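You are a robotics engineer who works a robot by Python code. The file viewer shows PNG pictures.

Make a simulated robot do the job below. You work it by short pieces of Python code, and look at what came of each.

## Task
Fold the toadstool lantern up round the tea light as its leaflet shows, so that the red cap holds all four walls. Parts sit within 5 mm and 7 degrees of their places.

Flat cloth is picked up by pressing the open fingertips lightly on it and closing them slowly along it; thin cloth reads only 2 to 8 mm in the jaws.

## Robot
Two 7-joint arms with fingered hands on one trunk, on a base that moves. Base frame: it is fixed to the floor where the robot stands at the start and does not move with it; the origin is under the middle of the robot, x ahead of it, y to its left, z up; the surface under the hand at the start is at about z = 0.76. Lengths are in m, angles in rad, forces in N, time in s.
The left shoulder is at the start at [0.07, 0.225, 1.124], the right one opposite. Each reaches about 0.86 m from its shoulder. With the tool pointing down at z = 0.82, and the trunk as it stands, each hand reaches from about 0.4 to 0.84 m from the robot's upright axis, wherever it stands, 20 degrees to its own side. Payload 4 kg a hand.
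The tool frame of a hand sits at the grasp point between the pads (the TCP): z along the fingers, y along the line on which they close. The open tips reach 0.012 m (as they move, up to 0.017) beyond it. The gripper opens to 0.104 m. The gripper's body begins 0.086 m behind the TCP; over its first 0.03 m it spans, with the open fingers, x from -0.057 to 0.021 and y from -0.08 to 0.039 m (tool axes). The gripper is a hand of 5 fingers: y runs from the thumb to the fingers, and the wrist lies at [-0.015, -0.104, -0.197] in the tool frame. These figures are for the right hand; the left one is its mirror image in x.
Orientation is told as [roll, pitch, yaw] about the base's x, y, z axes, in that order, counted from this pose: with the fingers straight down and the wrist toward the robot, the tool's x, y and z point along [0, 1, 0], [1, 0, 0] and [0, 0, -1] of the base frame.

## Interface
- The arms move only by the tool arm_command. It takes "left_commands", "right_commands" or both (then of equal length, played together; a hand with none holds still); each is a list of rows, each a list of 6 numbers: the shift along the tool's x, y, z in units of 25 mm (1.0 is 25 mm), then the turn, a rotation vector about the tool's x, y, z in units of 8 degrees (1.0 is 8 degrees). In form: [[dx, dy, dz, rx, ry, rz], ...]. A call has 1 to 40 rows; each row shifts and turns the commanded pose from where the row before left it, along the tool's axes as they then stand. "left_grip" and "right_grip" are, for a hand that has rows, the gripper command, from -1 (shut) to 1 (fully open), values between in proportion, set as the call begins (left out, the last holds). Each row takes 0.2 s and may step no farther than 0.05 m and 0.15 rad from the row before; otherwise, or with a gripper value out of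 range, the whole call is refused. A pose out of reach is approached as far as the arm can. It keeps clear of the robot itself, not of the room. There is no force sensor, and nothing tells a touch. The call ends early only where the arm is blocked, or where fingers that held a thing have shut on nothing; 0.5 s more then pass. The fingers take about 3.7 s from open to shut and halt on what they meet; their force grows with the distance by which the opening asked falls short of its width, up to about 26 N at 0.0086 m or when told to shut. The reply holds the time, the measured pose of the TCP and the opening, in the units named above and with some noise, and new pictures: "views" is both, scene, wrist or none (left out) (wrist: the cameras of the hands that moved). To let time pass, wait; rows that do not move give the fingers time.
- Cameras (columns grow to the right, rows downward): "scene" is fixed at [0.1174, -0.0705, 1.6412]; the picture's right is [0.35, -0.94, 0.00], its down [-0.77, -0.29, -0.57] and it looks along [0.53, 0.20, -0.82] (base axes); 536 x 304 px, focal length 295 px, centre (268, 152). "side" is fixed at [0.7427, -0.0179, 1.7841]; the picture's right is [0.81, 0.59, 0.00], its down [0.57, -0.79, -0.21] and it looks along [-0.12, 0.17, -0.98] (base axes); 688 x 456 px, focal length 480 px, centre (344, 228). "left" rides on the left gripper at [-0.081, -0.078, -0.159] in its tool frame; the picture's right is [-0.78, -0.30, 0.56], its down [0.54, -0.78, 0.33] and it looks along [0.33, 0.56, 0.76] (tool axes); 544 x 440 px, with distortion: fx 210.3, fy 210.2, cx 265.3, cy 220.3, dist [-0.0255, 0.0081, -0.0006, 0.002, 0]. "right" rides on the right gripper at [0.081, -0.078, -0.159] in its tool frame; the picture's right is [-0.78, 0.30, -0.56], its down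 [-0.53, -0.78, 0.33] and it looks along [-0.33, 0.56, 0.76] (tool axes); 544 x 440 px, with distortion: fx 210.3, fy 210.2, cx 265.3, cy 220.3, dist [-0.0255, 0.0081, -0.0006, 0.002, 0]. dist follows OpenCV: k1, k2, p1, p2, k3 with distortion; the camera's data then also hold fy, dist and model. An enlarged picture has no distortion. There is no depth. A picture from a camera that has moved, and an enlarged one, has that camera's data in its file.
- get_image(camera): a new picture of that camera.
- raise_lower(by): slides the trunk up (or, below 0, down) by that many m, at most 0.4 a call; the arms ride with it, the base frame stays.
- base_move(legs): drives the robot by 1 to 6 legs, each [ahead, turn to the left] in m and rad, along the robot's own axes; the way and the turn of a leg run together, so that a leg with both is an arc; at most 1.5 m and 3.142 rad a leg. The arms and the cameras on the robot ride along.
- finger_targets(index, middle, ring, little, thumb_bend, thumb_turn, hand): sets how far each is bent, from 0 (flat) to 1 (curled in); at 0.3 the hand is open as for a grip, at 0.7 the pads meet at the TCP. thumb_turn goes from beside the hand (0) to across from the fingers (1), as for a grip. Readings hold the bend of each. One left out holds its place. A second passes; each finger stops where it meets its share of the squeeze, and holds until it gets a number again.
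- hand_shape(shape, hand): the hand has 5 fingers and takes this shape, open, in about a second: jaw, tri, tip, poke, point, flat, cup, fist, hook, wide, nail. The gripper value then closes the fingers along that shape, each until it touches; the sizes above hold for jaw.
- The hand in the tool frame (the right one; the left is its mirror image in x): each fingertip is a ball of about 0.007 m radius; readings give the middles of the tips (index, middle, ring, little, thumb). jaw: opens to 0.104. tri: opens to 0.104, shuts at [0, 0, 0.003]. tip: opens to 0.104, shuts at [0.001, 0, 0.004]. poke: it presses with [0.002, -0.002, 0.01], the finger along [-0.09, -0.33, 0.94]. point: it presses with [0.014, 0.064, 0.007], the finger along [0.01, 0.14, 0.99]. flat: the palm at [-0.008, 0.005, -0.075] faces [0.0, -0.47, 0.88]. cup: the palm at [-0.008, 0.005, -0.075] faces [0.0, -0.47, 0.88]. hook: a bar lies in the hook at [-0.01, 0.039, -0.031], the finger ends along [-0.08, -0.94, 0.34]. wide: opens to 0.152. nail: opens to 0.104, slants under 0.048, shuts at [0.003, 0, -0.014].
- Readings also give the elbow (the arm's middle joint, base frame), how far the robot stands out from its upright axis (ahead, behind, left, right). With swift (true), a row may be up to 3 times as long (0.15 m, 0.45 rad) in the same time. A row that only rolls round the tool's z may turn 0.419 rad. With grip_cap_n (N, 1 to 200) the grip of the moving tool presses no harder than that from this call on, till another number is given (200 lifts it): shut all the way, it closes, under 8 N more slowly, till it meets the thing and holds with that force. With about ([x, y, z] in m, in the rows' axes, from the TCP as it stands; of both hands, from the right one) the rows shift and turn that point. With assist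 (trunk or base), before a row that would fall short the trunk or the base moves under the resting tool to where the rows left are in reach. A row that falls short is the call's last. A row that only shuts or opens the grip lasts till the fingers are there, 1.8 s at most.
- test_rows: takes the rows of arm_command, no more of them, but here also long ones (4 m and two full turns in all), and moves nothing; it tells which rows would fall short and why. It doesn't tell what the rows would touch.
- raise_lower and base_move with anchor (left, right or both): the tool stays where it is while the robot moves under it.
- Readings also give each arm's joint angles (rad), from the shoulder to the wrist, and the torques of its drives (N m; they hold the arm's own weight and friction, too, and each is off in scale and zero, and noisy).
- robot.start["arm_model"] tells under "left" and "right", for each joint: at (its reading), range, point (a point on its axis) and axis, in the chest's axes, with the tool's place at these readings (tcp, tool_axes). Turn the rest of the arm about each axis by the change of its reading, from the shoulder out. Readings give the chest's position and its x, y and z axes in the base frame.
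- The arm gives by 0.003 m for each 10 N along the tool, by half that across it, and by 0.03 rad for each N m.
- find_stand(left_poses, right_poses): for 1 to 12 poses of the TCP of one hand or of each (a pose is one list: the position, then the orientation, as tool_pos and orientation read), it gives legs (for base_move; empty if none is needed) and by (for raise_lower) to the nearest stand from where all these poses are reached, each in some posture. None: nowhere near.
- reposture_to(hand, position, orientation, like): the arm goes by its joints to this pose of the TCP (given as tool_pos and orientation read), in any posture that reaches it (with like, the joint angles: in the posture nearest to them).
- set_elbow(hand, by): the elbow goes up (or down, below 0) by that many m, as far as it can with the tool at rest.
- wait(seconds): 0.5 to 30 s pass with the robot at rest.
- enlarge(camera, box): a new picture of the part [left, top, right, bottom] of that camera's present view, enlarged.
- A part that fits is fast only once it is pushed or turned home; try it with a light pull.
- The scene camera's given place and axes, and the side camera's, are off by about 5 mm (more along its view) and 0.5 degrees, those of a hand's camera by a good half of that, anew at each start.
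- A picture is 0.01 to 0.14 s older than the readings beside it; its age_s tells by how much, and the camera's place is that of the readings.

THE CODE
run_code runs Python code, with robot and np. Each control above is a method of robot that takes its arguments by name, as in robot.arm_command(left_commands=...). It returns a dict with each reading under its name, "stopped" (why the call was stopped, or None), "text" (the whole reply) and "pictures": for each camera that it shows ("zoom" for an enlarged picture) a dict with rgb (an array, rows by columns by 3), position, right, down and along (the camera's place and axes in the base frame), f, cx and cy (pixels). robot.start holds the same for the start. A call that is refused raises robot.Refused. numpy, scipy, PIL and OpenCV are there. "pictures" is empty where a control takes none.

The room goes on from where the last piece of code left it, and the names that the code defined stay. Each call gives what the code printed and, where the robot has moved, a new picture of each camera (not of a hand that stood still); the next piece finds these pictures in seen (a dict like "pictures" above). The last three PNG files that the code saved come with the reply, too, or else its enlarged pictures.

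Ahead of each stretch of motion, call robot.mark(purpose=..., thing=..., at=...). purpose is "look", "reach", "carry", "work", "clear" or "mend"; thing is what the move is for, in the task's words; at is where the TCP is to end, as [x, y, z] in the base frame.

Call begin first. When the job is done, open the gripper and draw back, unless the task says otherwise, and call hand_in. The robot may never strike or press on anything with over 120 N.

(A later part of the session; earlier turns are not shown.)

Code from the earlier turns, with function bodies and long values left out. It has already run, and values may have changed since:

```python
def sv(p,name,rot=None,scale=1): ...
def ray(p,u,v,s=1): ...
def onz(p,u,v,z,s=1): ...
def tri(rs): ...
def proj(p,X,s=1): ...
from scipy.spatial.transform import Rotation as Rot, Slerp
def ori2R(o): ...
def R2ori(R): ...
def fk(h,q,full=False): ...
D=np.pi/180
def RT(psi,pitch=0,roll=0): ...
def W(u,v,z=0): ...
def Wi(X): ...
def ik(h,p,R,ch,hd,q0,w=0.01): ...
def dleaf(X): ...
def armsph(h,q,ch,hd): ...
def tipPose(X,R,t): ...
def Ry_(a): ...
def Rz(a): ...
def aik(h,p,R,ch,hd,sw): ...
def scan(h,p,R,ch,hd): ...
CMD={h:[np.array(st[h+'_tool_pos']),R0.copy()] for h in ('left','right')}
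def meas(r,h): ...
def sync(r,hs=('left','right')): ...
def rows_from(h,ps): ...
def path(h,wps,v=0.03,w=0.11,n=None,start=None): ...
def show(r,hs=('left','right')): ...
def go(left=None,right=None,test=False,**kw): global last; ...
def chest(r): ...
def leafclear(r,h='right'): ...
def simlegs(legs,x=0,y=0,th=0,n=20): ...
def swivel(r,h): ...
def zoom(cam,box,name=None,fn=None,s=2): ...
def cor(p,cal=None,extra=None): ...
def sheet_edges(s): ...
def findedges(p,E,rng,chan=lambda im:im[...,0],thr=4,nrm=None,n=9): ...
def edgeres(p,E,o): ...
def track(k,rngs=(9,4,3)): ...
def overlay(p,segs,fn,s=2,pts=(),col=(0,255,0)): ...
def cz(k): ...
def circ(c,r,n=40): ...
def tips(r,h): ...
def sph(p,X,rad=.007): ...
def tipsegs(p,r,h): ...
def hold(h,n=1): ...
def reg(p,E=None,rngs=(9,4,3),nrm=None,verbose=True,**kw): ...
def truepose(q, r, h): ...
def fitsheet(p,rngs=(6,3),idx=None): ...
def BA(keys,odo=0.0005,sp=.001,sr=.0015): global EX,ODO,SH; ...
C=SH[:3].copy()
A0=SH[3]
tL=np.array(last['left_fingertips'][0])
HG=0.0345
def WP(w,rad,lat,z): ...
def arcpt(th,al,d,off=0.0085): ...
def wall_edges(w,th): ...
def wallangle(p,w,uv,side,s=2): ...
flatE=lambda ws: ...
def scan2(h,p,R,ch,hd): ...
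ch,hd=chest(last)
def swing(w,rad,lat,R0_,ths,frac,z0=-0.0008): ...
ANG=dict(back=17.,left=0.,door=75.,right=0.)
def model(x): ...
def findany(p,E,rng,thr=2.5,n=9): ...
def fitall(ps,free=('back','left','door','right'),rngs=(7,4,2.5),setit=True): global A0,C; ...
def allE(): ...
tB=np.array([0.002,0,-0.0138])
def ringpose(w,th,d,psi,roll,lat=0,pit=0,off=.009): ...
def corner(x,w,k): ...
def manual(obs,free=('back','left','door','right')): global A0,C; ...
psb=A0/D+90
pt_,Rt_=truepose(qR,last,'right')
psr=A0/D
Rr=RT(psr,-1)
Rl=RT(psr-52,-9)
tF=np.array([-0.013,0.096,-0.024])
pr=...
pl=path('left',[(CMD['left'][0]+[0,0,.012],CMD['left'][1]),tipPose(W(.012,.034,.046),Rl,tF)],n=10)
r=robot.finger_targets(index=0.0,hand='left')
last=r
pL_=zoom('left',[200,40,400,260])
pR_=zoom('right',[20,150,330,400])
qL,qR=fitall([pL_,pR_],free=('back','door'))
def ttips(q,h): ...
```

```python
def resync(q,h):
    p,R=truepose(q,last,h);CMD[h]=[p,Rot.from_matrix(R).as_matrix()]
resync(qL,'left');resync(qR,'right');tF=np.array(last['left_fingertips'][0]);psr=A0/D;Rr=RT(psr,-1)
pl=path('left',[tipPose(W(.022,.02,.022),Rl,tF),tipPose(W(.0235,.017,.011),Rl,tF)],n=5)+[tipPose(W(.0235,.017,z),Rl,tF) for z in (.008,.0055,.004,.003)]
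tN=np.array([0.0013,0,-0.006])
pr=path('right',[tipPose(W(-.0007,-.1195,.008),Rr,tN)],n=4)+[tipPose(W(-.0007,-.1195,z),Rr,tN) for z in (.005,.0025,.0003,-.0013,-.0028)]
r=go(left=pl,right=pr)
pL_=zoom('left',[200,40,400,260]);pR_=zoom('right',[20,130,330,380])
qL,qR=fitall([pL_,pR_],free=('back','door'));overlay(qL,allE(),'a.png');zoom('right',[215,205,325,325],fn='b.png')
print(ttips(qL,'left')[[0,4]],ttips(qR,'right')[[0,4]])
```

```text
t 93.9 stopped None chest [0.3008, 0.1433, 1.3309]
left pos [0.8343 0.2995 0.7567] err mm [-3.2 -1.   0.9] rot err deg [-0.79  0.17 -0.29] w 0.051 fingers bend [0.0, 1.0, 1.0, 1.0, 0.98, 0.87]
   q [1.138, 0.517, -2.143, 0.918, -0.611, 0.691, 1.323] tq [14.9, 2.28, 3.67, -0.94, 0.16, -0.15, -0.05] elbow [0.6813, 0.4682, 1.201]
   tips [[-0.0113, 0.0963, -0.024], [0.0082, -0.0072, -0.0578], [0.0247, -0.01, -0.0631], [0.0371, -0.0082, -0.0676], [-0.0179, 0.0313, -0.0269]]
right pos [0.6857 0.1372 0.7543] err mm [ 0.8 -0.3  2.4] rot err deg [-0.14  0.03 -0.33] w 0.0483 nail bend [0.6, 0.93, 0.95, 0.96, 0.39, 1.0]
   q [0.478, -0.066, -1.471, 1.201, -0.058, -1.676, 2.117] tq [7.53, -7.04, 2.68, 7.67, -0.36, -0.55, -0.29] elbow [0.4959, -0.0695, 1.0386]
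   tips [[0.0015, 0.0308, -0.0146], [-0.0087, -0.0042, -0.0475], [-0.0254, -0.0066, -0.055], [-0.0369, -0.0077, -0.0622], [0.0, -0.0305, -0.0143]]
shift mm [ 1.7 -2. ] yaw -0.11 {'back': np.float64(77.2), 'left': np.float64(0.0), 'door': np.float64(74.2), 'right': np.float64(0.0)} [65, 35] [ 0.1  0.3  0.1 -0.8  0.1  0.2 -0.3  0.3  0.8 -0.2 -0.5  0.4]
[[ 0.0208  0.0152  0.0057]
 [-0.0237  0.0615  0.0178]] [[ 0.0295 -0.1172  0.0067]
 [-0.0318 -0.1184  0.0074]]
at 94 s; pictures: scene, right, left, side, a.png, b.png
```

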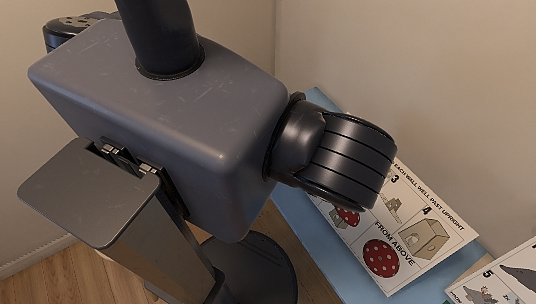

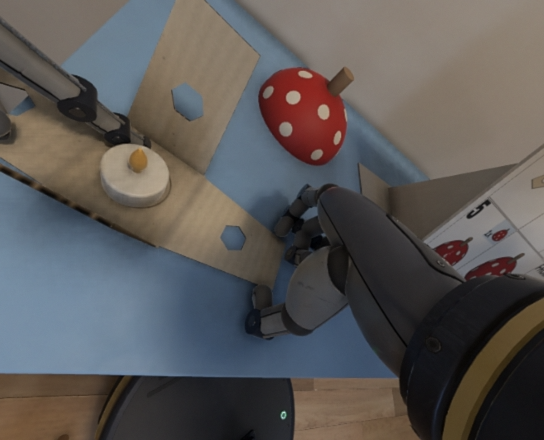

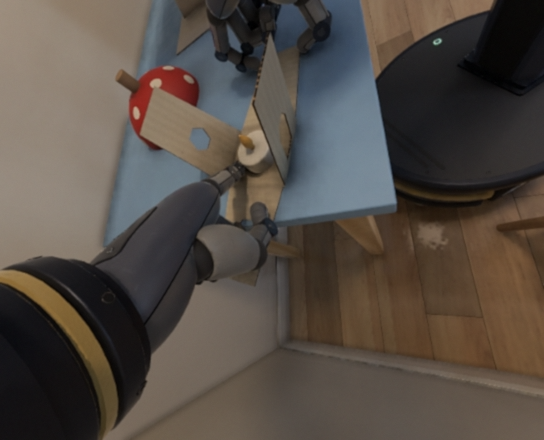

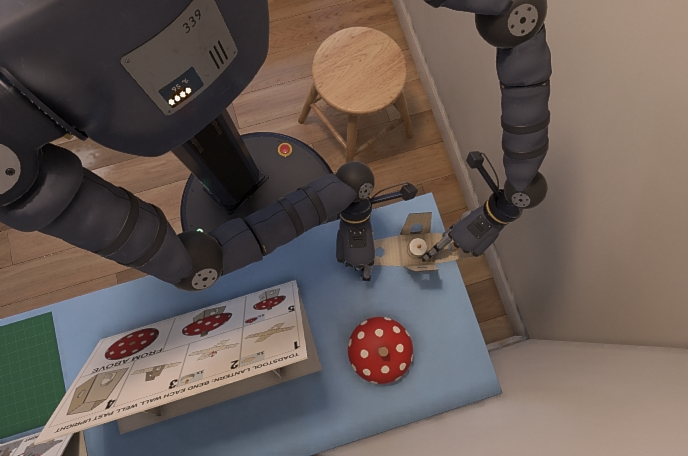

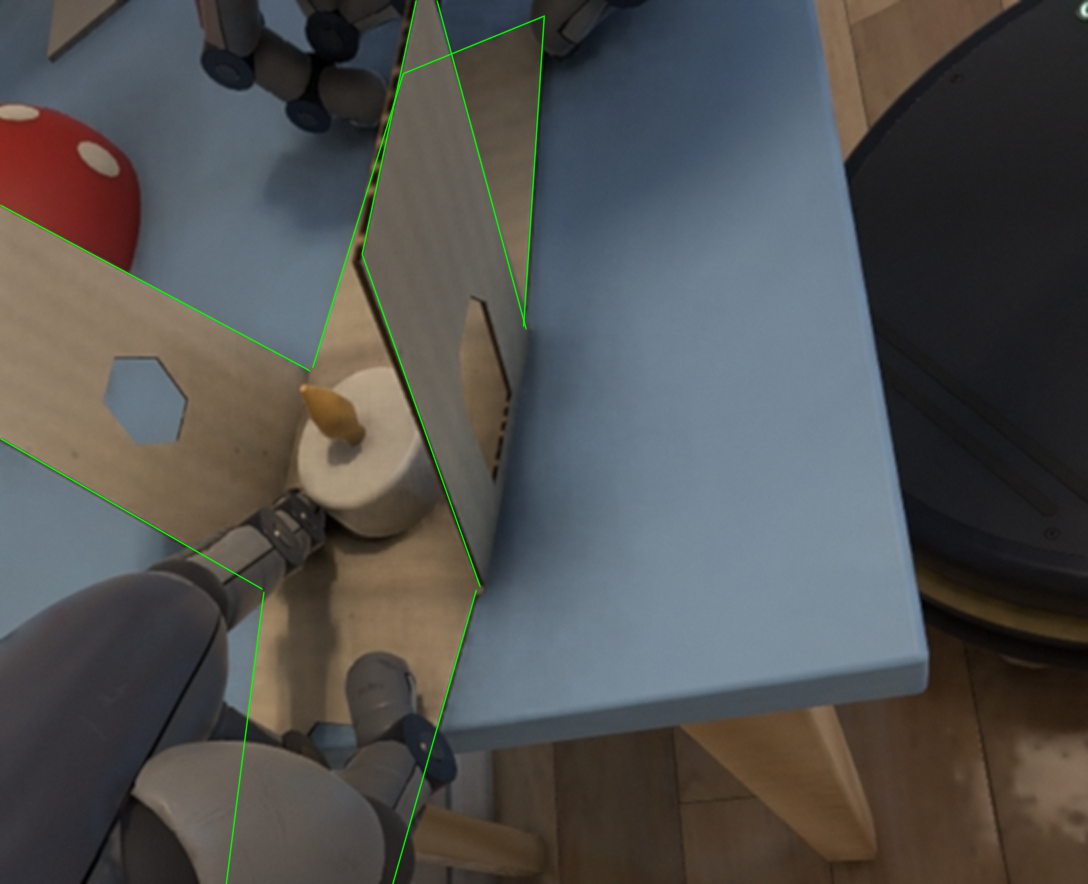

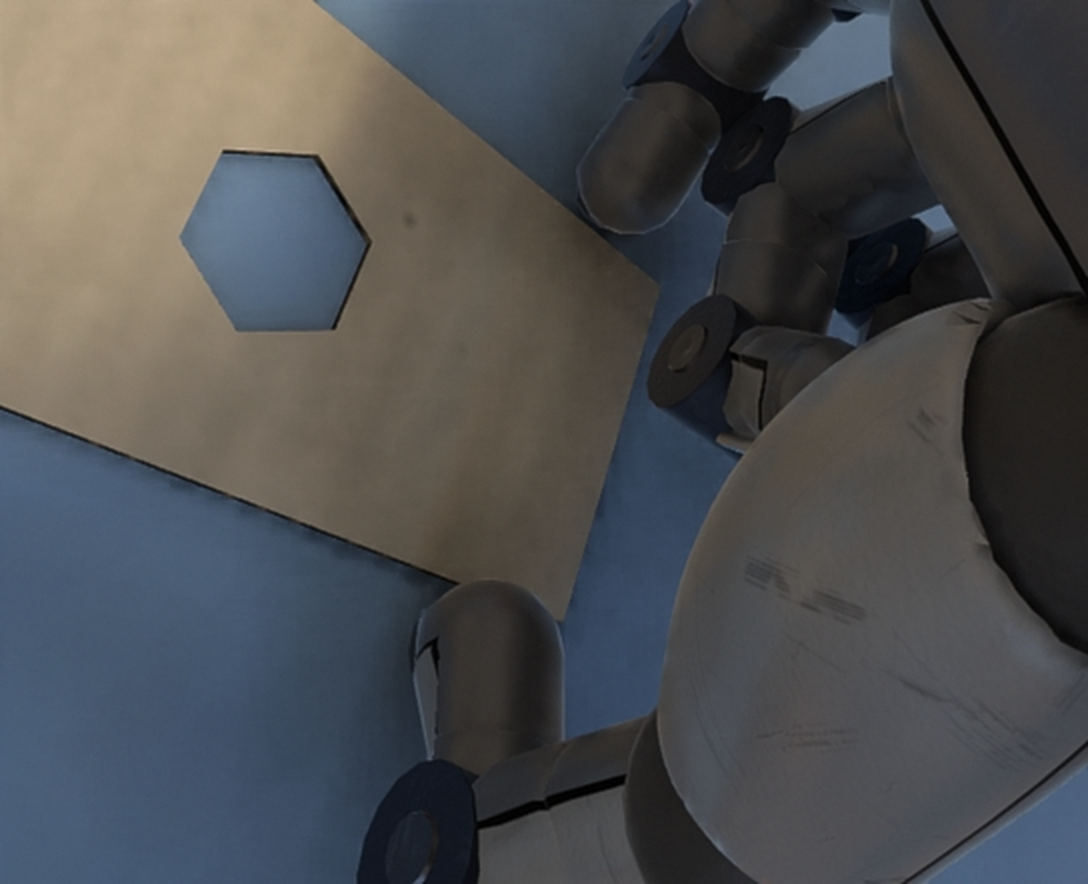

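```python
r=go(right=[(CMD['right'][0]-[0,0,.0012],CMD['right'][1])])
r=go(right=hold('right'),right_grip=-1,grip_cap_n=5)
pL_=zoom('left',[200,20,400,240]);pR_=zoom('right',[20,130,330,380])
qL,qR=fitall([pL_,pR_],free=('back','door'));zoom('right',[215,205,325,325],fn='b.png');zoom('left',[220,10,340,90],fn='a.png')
print(ttips(qR,'right')[[0,4]])
```

```text
t 94.6 stopped None chest [0.3011, 0.1432, 1.3308]
right pos [0.6868 0.1382 0.753 ] err mm [1.9 0.7 2.3] rot err deg [-0.11 -0.09 -0.33] w 0.0485 nail bend [0.6, 0.93, 0.95, 0.96, 0.39, 1.0]
   q [0.478, -0.068, -1.471, 1.196, -0.059, -1.672, 2.119] tq [6.81, -6.88, 2.45, 7.12, -0.21, -0.46, -0.28] elbow [0.4947, -0.0692, 1.0403]
   tips [[0.0015, 0.0308, -0.0146], [-0.0087, -0.0042, -0.0475], [-0.0254, -0.0066, -0.055], [-0.0369, -0.0077, -0.0622], [0.0, -0.0305, -0.0143]]
t 95.7 stopped None chest [0.3006, 0.143, 1.3309]
right pos [0.6866 0.1385 0.753 ] err mm [1.7 1.  2.3] rot err deg [-0.11 -0.09 -0.33] w 0.0428 nail bend [0.63, 0.96, 0.98, 0.99, 0.42, 1.0]
   q [0.476, -0.07, -1.471, 1.194, -0.059, -1.67, 2.119] tq [6.64, -5.55, 2.52, 7.09, 0.0, -0.53, -0.35] elbow [0.4947, -0.0692, 1.0403]
   tips [[0.0014, 0.0288, -0.0141], [-0.009, -0.0022, -0.052], [-0.0246, -0.007, -0.0595], [-0.0354, -0.007, -0.0665], [0.0014, -0.0294, -0.0149]]
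shift mm [ 0.4 -0.6] yaw -0.83 {'back': np.float64(77.4), 'left': np.float64(0.0), 'door': np.float64(74.1), 'right': np.float64(0.0)} [63, 29] [-0.2  0.1 -0.4  0.1 -0.  -0.3 -0.3  0.3  0.7 -0.2 -0.2  0.2]
[[ 0.0283 -0.1148  0.0051]
 [-0.0298 -0.1154  0.0068]]
at 96 s; pictures: scene, right, side, b.png, a.png
```

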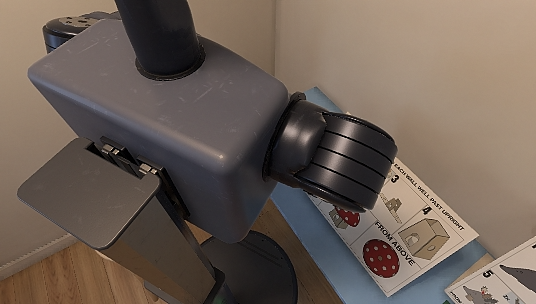

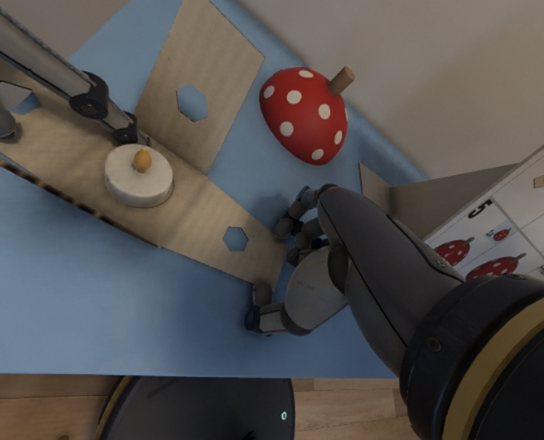

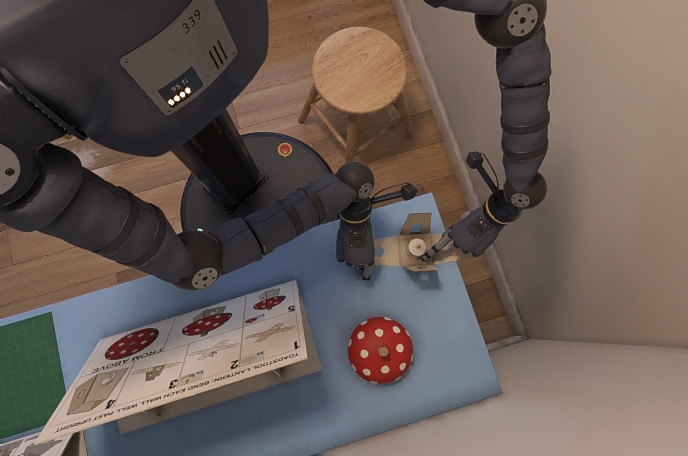

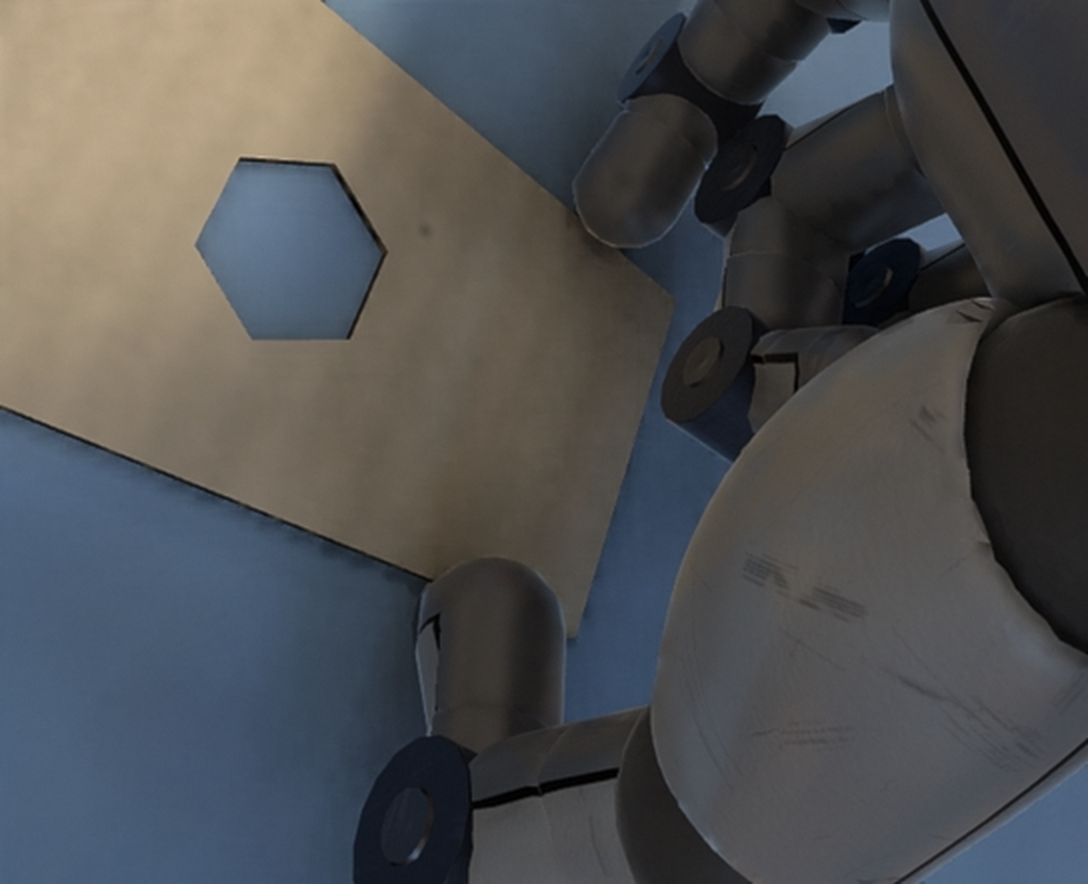

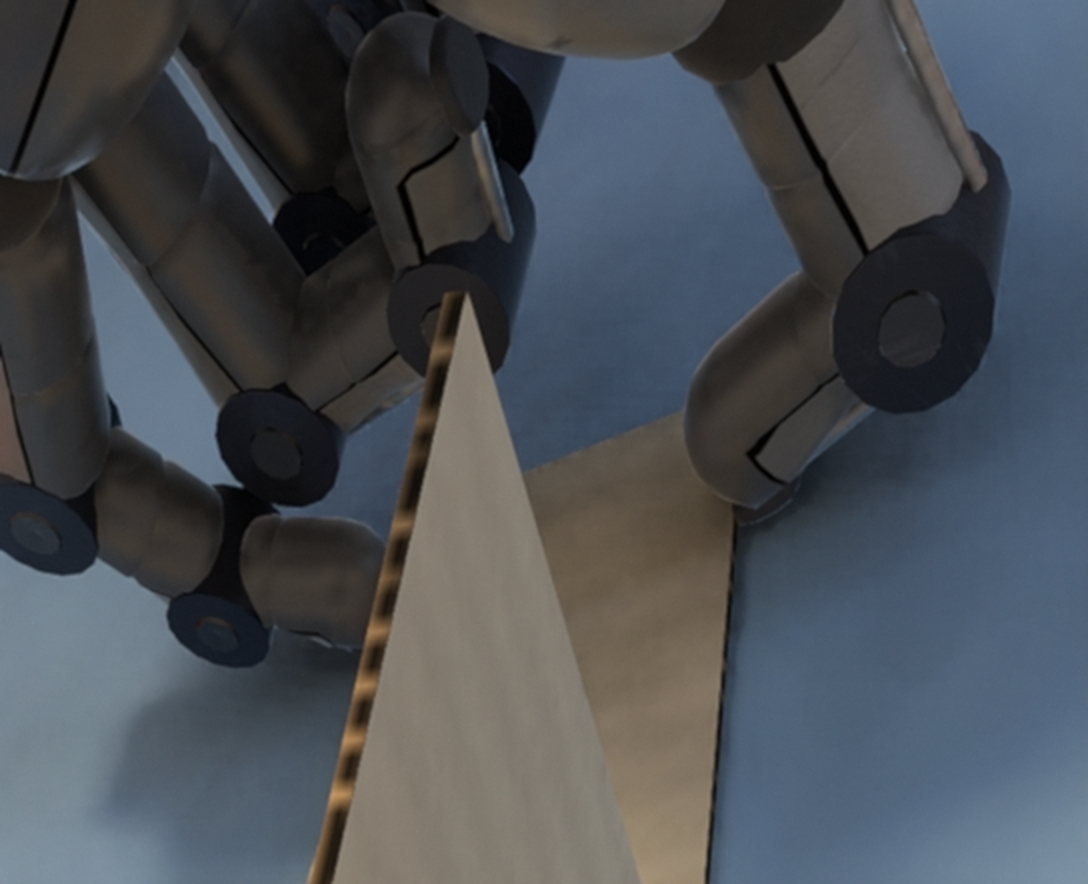

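```python
tN=np.array([0.0013,0,-0.007]);pt_,Rt_=truepose(qR,last,'right');P0=Wi(pt_+Rt_@tN);Pc=Wi(CMD['right'][0]+CMD['right'][1]@tN);print(P0,Pc)
ths=[1,2.5,5,8,11.5,15,18.5,22,25.5,29,32,35,38,40.5,42]
pr=swing('right',-P0[1]-HG,P0[0],CMD['right'][1],ths,lambda t:np.interp(t,[0,42],[0,23]))
off=Rz(A0)@((Pc-P0)*[.7,.7,.5]);pr=[(p+off,R) for p,R in pr]
go(right=pr,test=True)
robot.mark(purpose='work',thing='right wall',at=pr[-1][0].tolist())
r=go(right=pr+[pr[-1]]*3)
zoom('left',[200,0,400,220],fn='a.png');zoom('right',[100,150,350,380],fn='b.png')
```

```text
[-0.0006 -0.1152 -0.0016] [-0.0009 -0.117  -0.003 ]
15 rows: right hand would fall short: row 12, 13, 14 (row 12: the arm would meet the robot's body; short by 0.004 m and 0.035 rad; the last pose is in reach with the trunk moved by -0.05 m; with assist the robot looks for a place from which the rows are in reach)
right fingertips at the last pose, as now bent (base frame): [[0.724, 0.131, 0.821], [0.708, 0.159, 0.861], [0.698, 0.154, 0.874], [0.692, 0.149, 0.884], [0.688, 0.176, 0.823]]
t 99.0 stopped None chest [0.3014, 0.1429, 1.3299]
right pos [0.6929 0.1441 0.7986] err mm [-6.5 -5.1 -8.7] rot err deg [ 3.58 -4.21 -0.16] w 0.0428 nail bend [0.63, 1.0, 1.0, 1.0, 0.42, 1.0]
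   q [0.744, -0.229, -1.66, 1.014, 0.421, -1.847, 2.042] tq [10.32, -6.92, 3.91, 6.21, -0.28, -0.8, -0.21] elbow [0.5654, -0.024, 1.0939]
   tips [[0.0014, 0.0288, -0.0141], [-0.0095, -0.0031, -0.0569], [-0.0255, -0.0047, -0.0636], [-0.037, -0.0069, -0.07], [0.0027, -0.0295, -0.0143]]
at 99 s; pictures: scene, right, left, side, a.png, b.png
```

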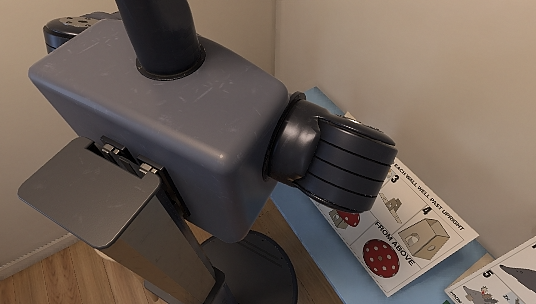

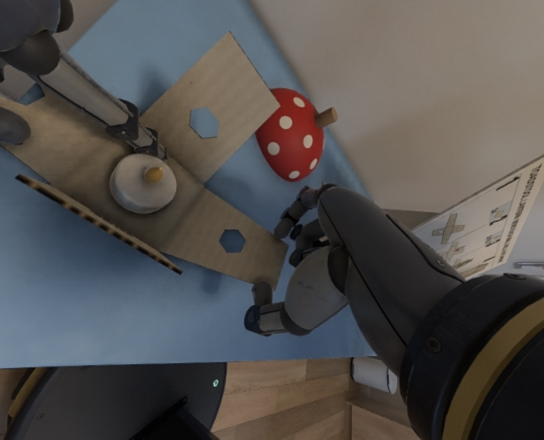

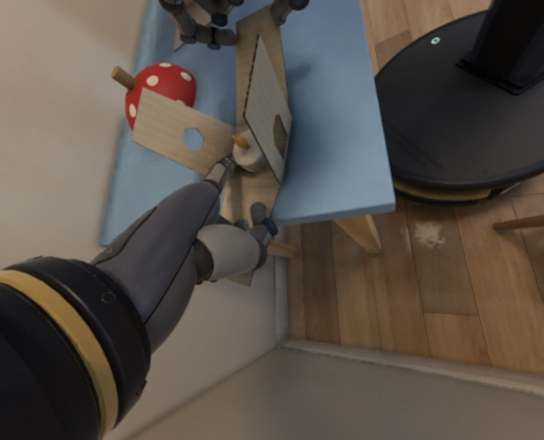

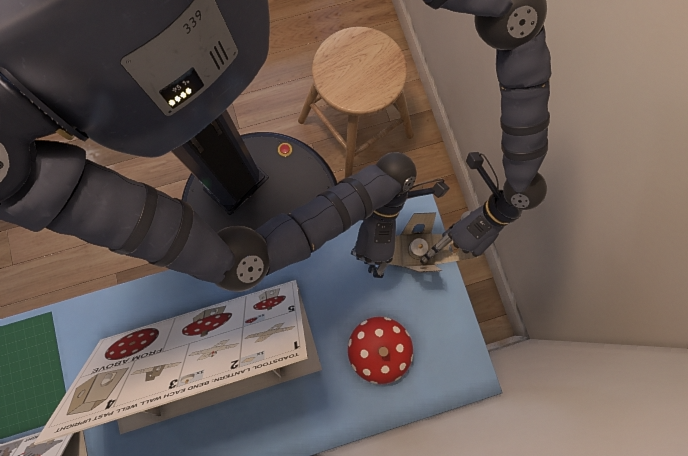

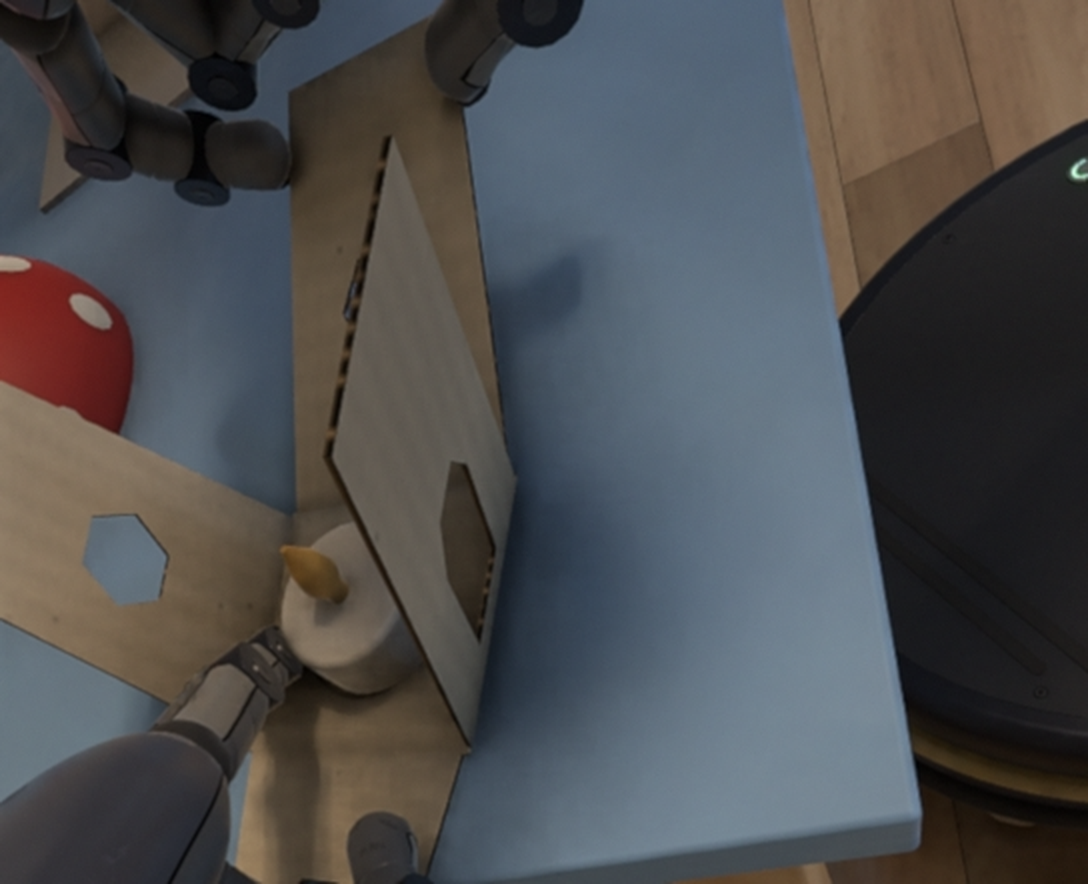

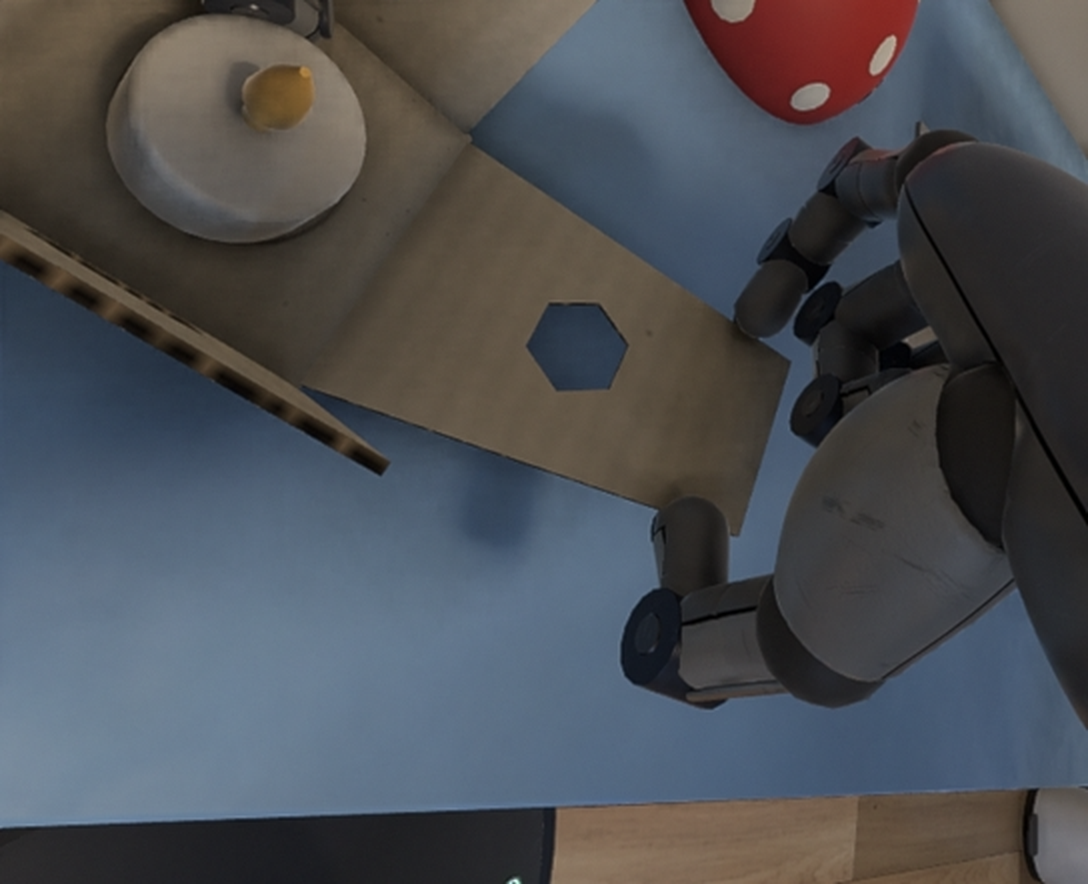

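```python
print(r['text'][-900:]);show(r,['left'])
ANG['right']=34
pL_=zoom('left',[120,0,340,260]);pR_=zoom('right',[0,20,330,330]);pS_=zoom('side',[360,200,490,290])
qL,qR,qS=fitall([pL_,pR_,pS_],free=('back','door','right'));overlay(qL,allE(),'a.png');overlay(qR,allE()+circ(W(0,0,.0155),.019),'b.png')
print(ttips(qL,'left')[[0,4]],ttips(qR,'right')[[0,4]])
```

```text
0.882]
right_grip_width: 0.0428
right_shape: nail
right_bend: [0.63, 1.0, 1.0, 1.0, 0.42, 1.0]
right_fingertips: [[0.0014, 0.0288, -0.0141], [-0.0095, -0.0031, -0.0569], [-0.0255, -0.0047, -0.0636], [-0.037, -0.0069, -0.07], [0.0027, -0.0295, -0.0143]]
right_joint angles: [0.744, -0.229, -1.66, 1.014, 0.421, -1.847, 2.042]
right_joint torques: [10.32, -6.92, 3.91, 6.21, -0.28, -0.8, -0.21]
right_elbow: [0.5654, -0.024, 1.0939]
right hand out of reach, approached as far as the arm can: row 12 (row 12: the arm would meet the robot's body; short by 0.004 m and 0.035 rad)
right joints allow a turn about the tool's z of: [0.0, -3.142]
trunk travel left (down, up): [-0.825, 0.115]
robot x, y, heading: [0.3023, 0.1393, -0.141]
stands out: [0.58, 0.27, 0.447, 0.308]
chest position: [0.3014, 0.1429, 1.3299]
chest axes: [[0.9904, -0.1381, -0.0002], [0.1381, 0.9904, -0.0002], [0.0002, 0.0002, 1.0]]
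t 99.0 stopped None chest [0.3014, 0.1429, 1.3299]
left pos [0.836  0.301  0.7538] err mm [-1.5  0.5 -2. ] rot err deg [-0.24  0.28 -0.2 ] w 0.0556 fingers bend [0.0, 1.0, 1.0, 1.0, 0.98, 0.87]
   q [1.138, 0.511, -2.15, 0.915, -0.614, 0.693, 1.332] tq [16.96, 1.26, 4.14, -1.34, 0.27, 0.06, 0.01] elbow [0.6811, 0.4627, 1.1959]
   tips [[-0.0104, 0.1007, -0.0308], [0.0082, -0.0072, -0.0578], [0.0247, -0.01, -0.0631], [0.0371, -0.0082, -0.0676], [-0.0179, 0.0313, -0.0269]]
shift mm [1.  3.2] yaw -0.05 {'back': np.float64(78.1), 'left': np.float64(0.0), 'door': np.float64(74.6), 'right': np.float64(30.7)} [54, 43, 51] [-0.1  0.1  2.3 -2.2  0.1  1.6 -2.3  0.4  0.4 -0.1 -1.7 -0.  -0.  -0.   0.   0.  -0.  -0. ]
[[ 0.0246  0.0113  0.0062]
 [-0.0246  0.0605  0.013 ]] [[ 0.0262 -0.1043  0.0479]
 [-0.0321 -0.1035  0.0491]]
at 99 s; pictures: a.png, b.png
```

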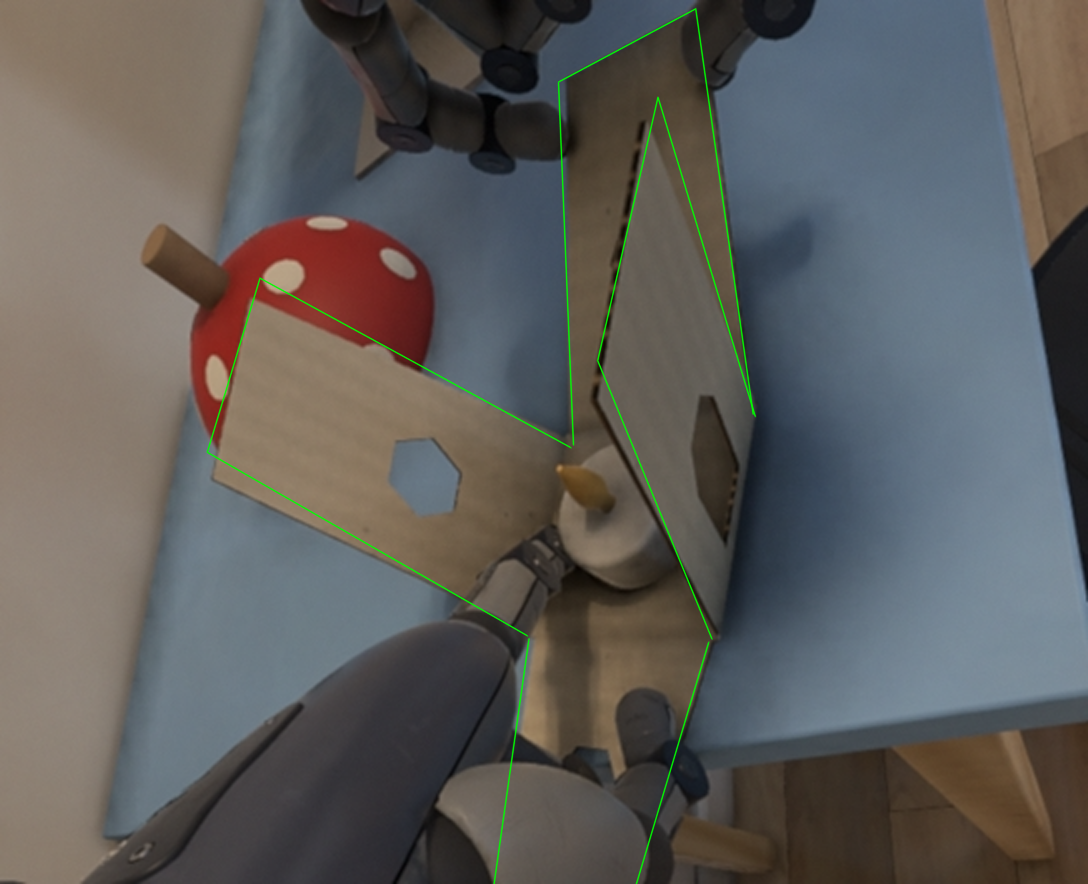

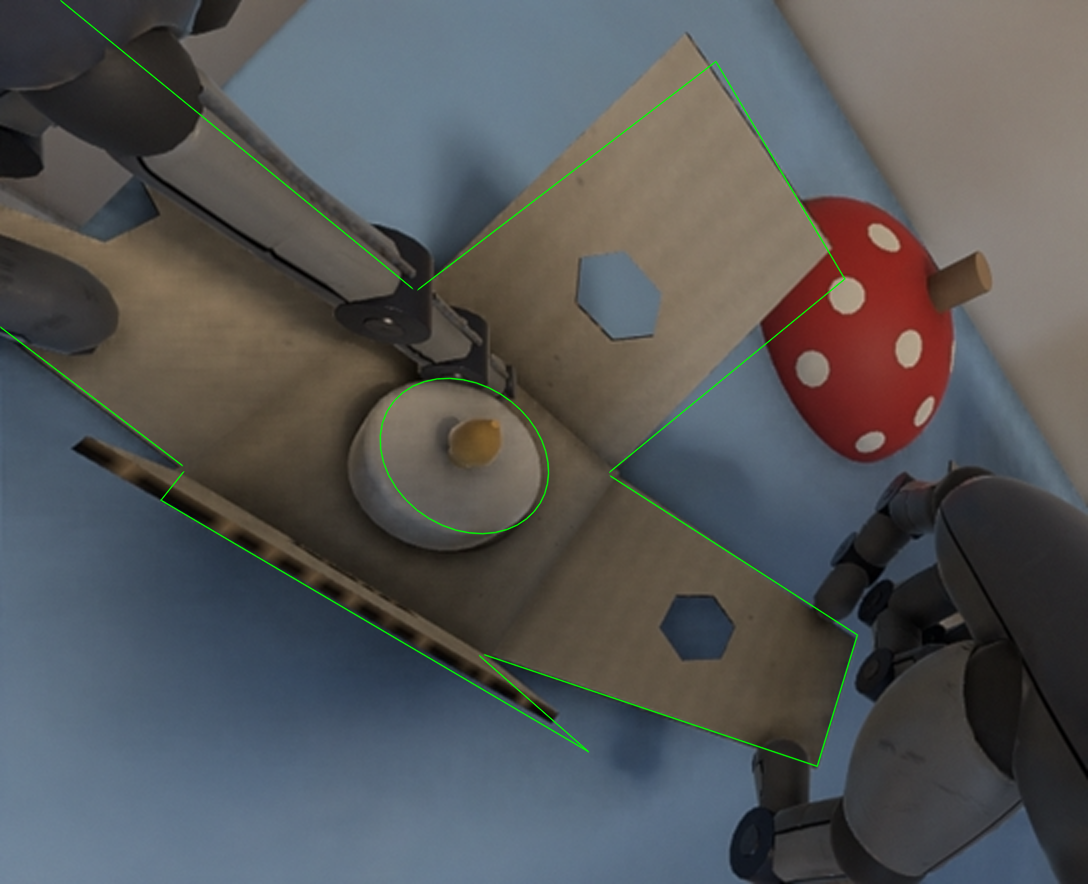

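```python
robot.mark(purpose='mend',thing='lantern floor',at=CMD['left'][0].tolist())
r=robot.finger_targets(index=0.1,hand='left');last=r;show(r)
pL_=zoom('left',[120,0,340,260]);pR_=zoom('right',[0,20,330,330]);pS_=zoom('side',[360,200,490,290])
qL,qR,qS=fitall([pL_,pR_,pS_],free=('back','door','right'));overlay(qL,allE(),'a.png');overlay(qR,allE()+circ(W(0,0,.0155),.019),'b.png')
print(ttips(qL,'left')[[0,4]],ttips(qR,'right')[[0,4]])
```

```text
t 100.2 stopped None chest [0.3011, 0.1429, 1.33]
left pos [0.8352 0.2987 0.755 ] err mm [-2.3 -1.8 -0.8] rot err deg [-0.67  0.44 -0.36] w 0.053 fingers bend [0.0, 1.0, 1.0, 1.0, 0.98, 0.87]
   q [1.14, 0.513, -2.147, 0.916, -0.611, 0.696, 1.328] tq [15.04, 3.16, 3.73, -2.27, 0.0, -0.26, -0.04] elbow [0.6815, 0.4643, 1.1944]
   tips [[-0.0101, 0.0982, -0.0255], [0.0082, -0.0072, -0.0578], [0.0247, -0.01, -0.0631], [0.0371, -0.0082, -0.0676], [-0.0179, 0.0313, -0.0269]]
right pos [0.6933 0.1444 0.7985] err mm [-6.1 -4.8 -8.8] rot err deg [ 3.69 -4.34 -0.22] w 0.0428 nail bend [0.63, 1.0, 1.0, 1.0, 0.42, 1.0]
   q [0.744, -0.23, -1.66, 1.011, 0.419, -1.845, 2.042] tq [9.39, -7.2, 3.37, 5.9, -0.02, -1.15, -0.27] elbow [0.5654, -0.024, 1.0939]
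   tips [[0.0014, 0.0288, -0.0141], [-0.0095, -0.0031, -0.0569], [-0.0255, -0.0047, -0.0636], [-0.037, -0.0069, -0.07], [0.0027, -0.0295, -0.0143]]
shift mm [-0.3  0.5] yaw -0.11 {'back': np.float64(76.6), 'left': np.float64(0.0), 'door': np.float64(74.8), 'right': np.float64(31.9)} [64, 53, 52] [ 0.2  0.3  0.6 -1.9 -0.5  1.7 -1.3  0.5  0.1  0.6 -2.4  1.  -0.   0.   0.  -0.  -0.   0. ]
[[ 0.023   0.0118  0.0046]
 [-0.0244  0.0584  0.0158]] [[ 0.0269 -0.1047  0.0487]
 [-0.0314 -0.1039  0.0499]]
at 100 s; pictures: scene, left, side, a.png, b.png
```

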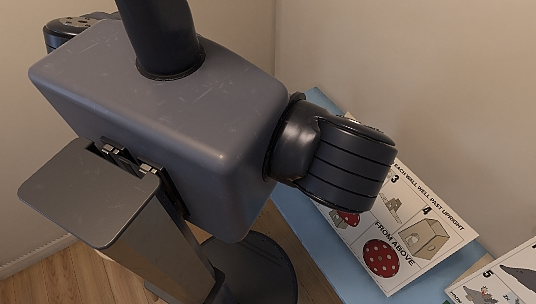

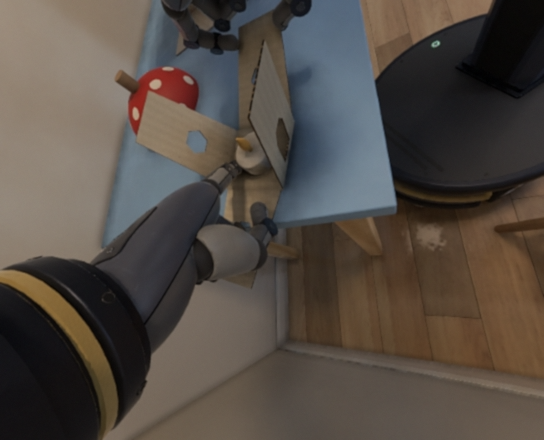

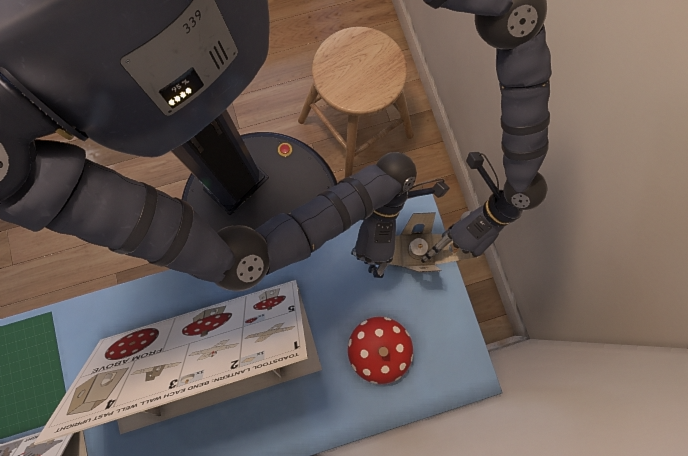

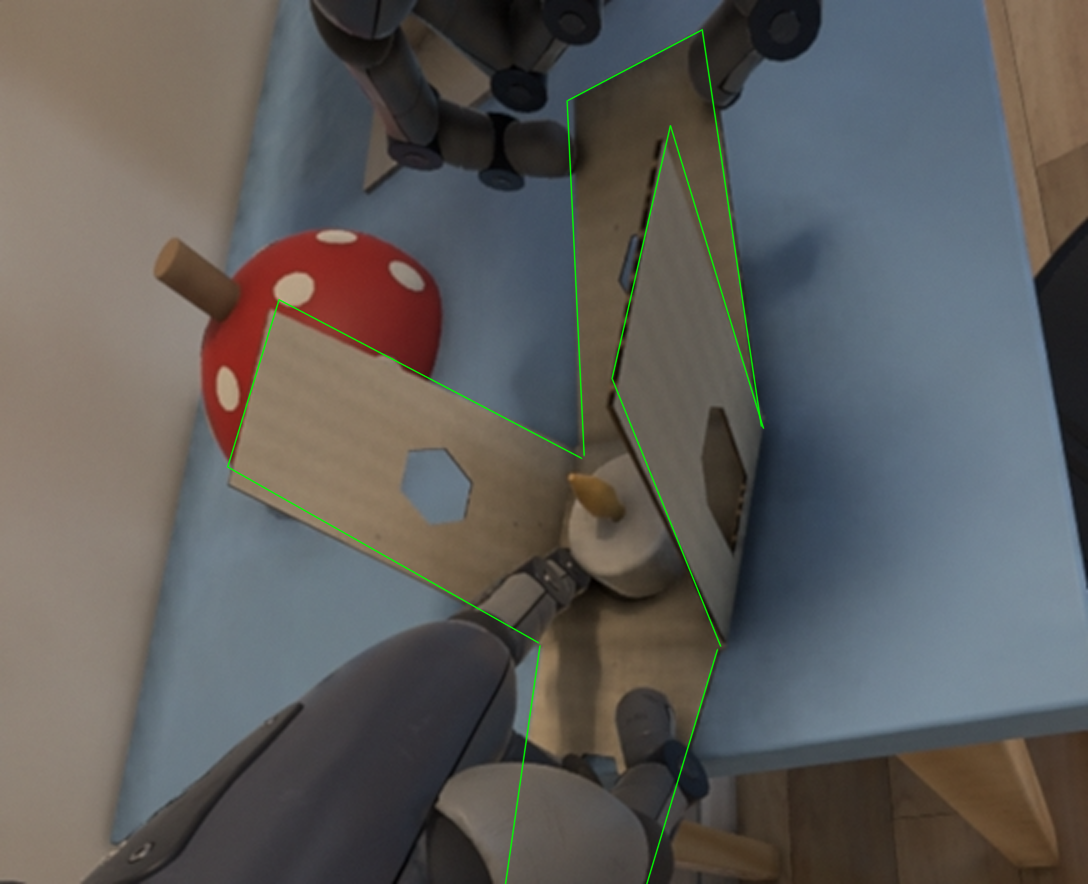

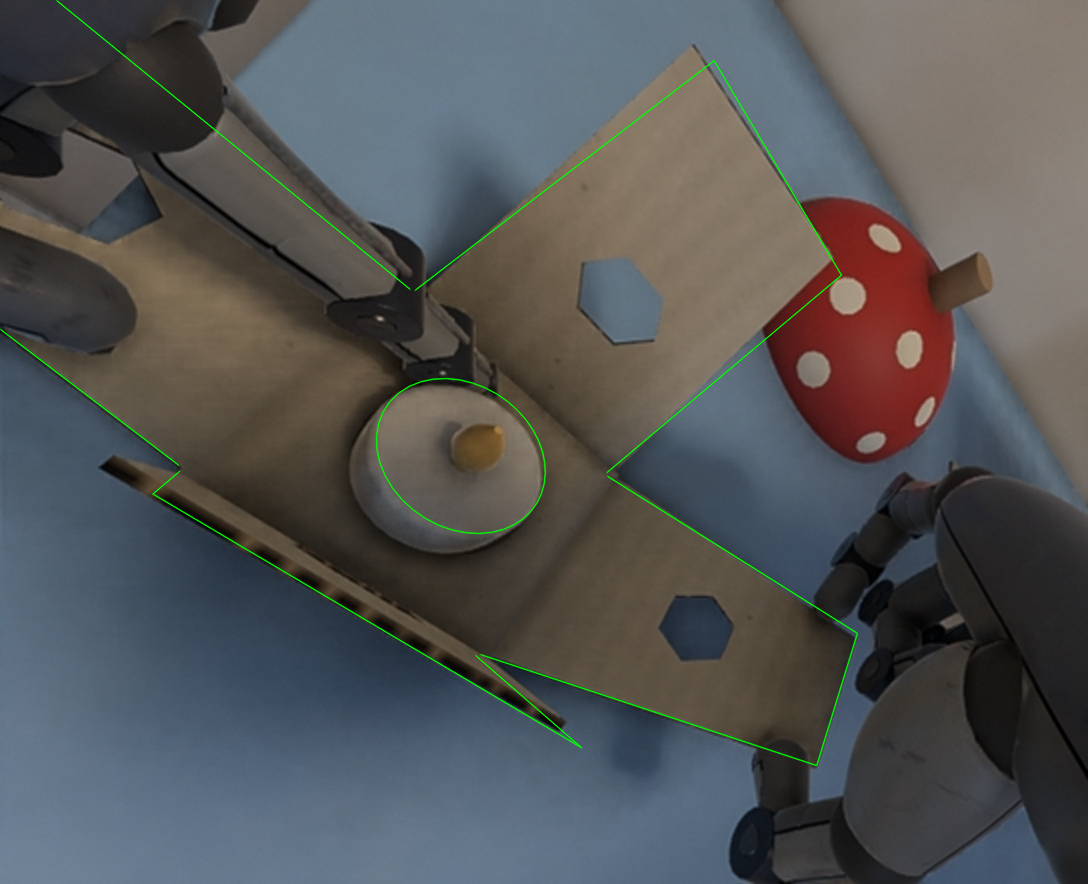

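```python
def ok(left=None,right=None):
    n=max(len(x) for x in (left,right) if x);a={}
    for h,ps in (('left',left),('right',right)):
        if ps: a[h+'_commands']=rows_from(h,list(ps)+[ps[-1]]*(n-len(ps)))
    t=robot.test_rows(**a)['text'].split('\n')[0];print(n,'rows:',t);return t.startswith('every row')
resync(qR,'right');Pc=Wi(CMD['right'][0]+CMD['right'][1]@tN);print(Pc,np.hypot(Pc[1]+HG,Pc[2]),np.arctan2(Pc[2],-Pc[1]-HG)/D)
ax=Rz(A0+270*D)@np.array([0,-1.,0]);Rc=CMD['right'][1]
pr=[tipPose(WP('right',HG+rad*np.cos(th*D),Pc[0],-.0008+rad*np.sin(th*D)),Rot.from_rotvec(ax*ro*D).as_matrix()@Rc,tN) for th,rad,ro in [(32.5,.0828,-1),(34.5,.0815,-2),(37,.081,-3),(39.5,.0808,-4),(41.5,.0808,-4.7),(42.5,.0808,-5)]]
if ok(right=pr):
    robot.mark(purpose='work',thing='right wall',at=pr[-1][0].tolist())
    r=go(right=pr);show(r,['left'])
    ANG['right']=42
    pL_=zoom('left',[120,0,340,260]);pR_=zoom('right',[0,20,330,330]);pS_=zoom('side',[360,200,490,290])
    qL,qR,qS=fitall([pL_,pR_,pS_],free=('back','door','right'));overlay(qL,allE(),'a.png');overlay(qR,allE()+circ(W(0,0,.0155),.019),'b.png')
```

```text
[-0.0021 -0.1071  0.0426] 0.08421722042893826 30.420399898179422
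6 rows: every row is in reach
t 101.5 stopped None chest [0.3009, 0.1429, 1.3299]
right pos [0.7042 0.1528 0.8092] err mm [ 0.3 -1.2  1.3] rot err deg [-0.47  0.42 -0.06] w 0.0427 nail bend [0.63, 1.0, 1.0, 1.0, 0.42, 1.0]
   q [0.757, -0.208, -1.644, 1.082, 0.391, -1.838, 2.084] tq [10.28, -6.65, 4.08, 6.06, -0.32, -0.73, -0.24] elbow [0.5658, -0.0341, 1.0957]
   tips [[0.0014, 0.0288, -0.0141], [-0.0095, -0.0031, -0.0569], [-0.0255, -0.0047, -0.0636], [-0.037, -0.0069, -0.07], [0.0016, -0.0293, -0.0148]]
t 101.5 stopped None chest [0.3009, 0.1429, 1.3299]
left pos [0.8354 0.2991 0.7549] err mm [-2.1 -1.4 -0.9] rot err deg [-0.62  0.42 -0.3 ] w 0.0522 fingers bend [0.0, 1.0, 1.0, 1.0, 0.98, 0.87]
   q [1.14, 0.513, -2.147, 0.916, -0.611, 0.695, 1.33] tq [15.48, 2.64, 3.3, -1.39, -0.02, -0.24, -0.01] elbow [0.6815, 0.4643, 1.1944]
   tips [[-0.0101, 0.0976, -0.0251], [0.0082, -0.0072, -0.0578], [0.0247, -0.01, -0.0631], [0.0371, -0.0082, -0.0676], [-0.0179, 0.0313, -0.0269]]
shift mm [ 0.3 -0.4] yaw 0.35 {'back': np.float64(76.7), 'left': np.float64(0.0), 'door': np.float64(74.5), 'right': np.float64(42.7)} [78, 75, 68] [-1.2 -0.9 -0.   0.6 -0.8 -0.5  1.1 -0.3 -0.3 -0.5 -0.7 -0.2  0.  -0.   0.   0.   0.  -0. ]
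at 102 s; pictures: scene, right, side, a.png, b.png
```

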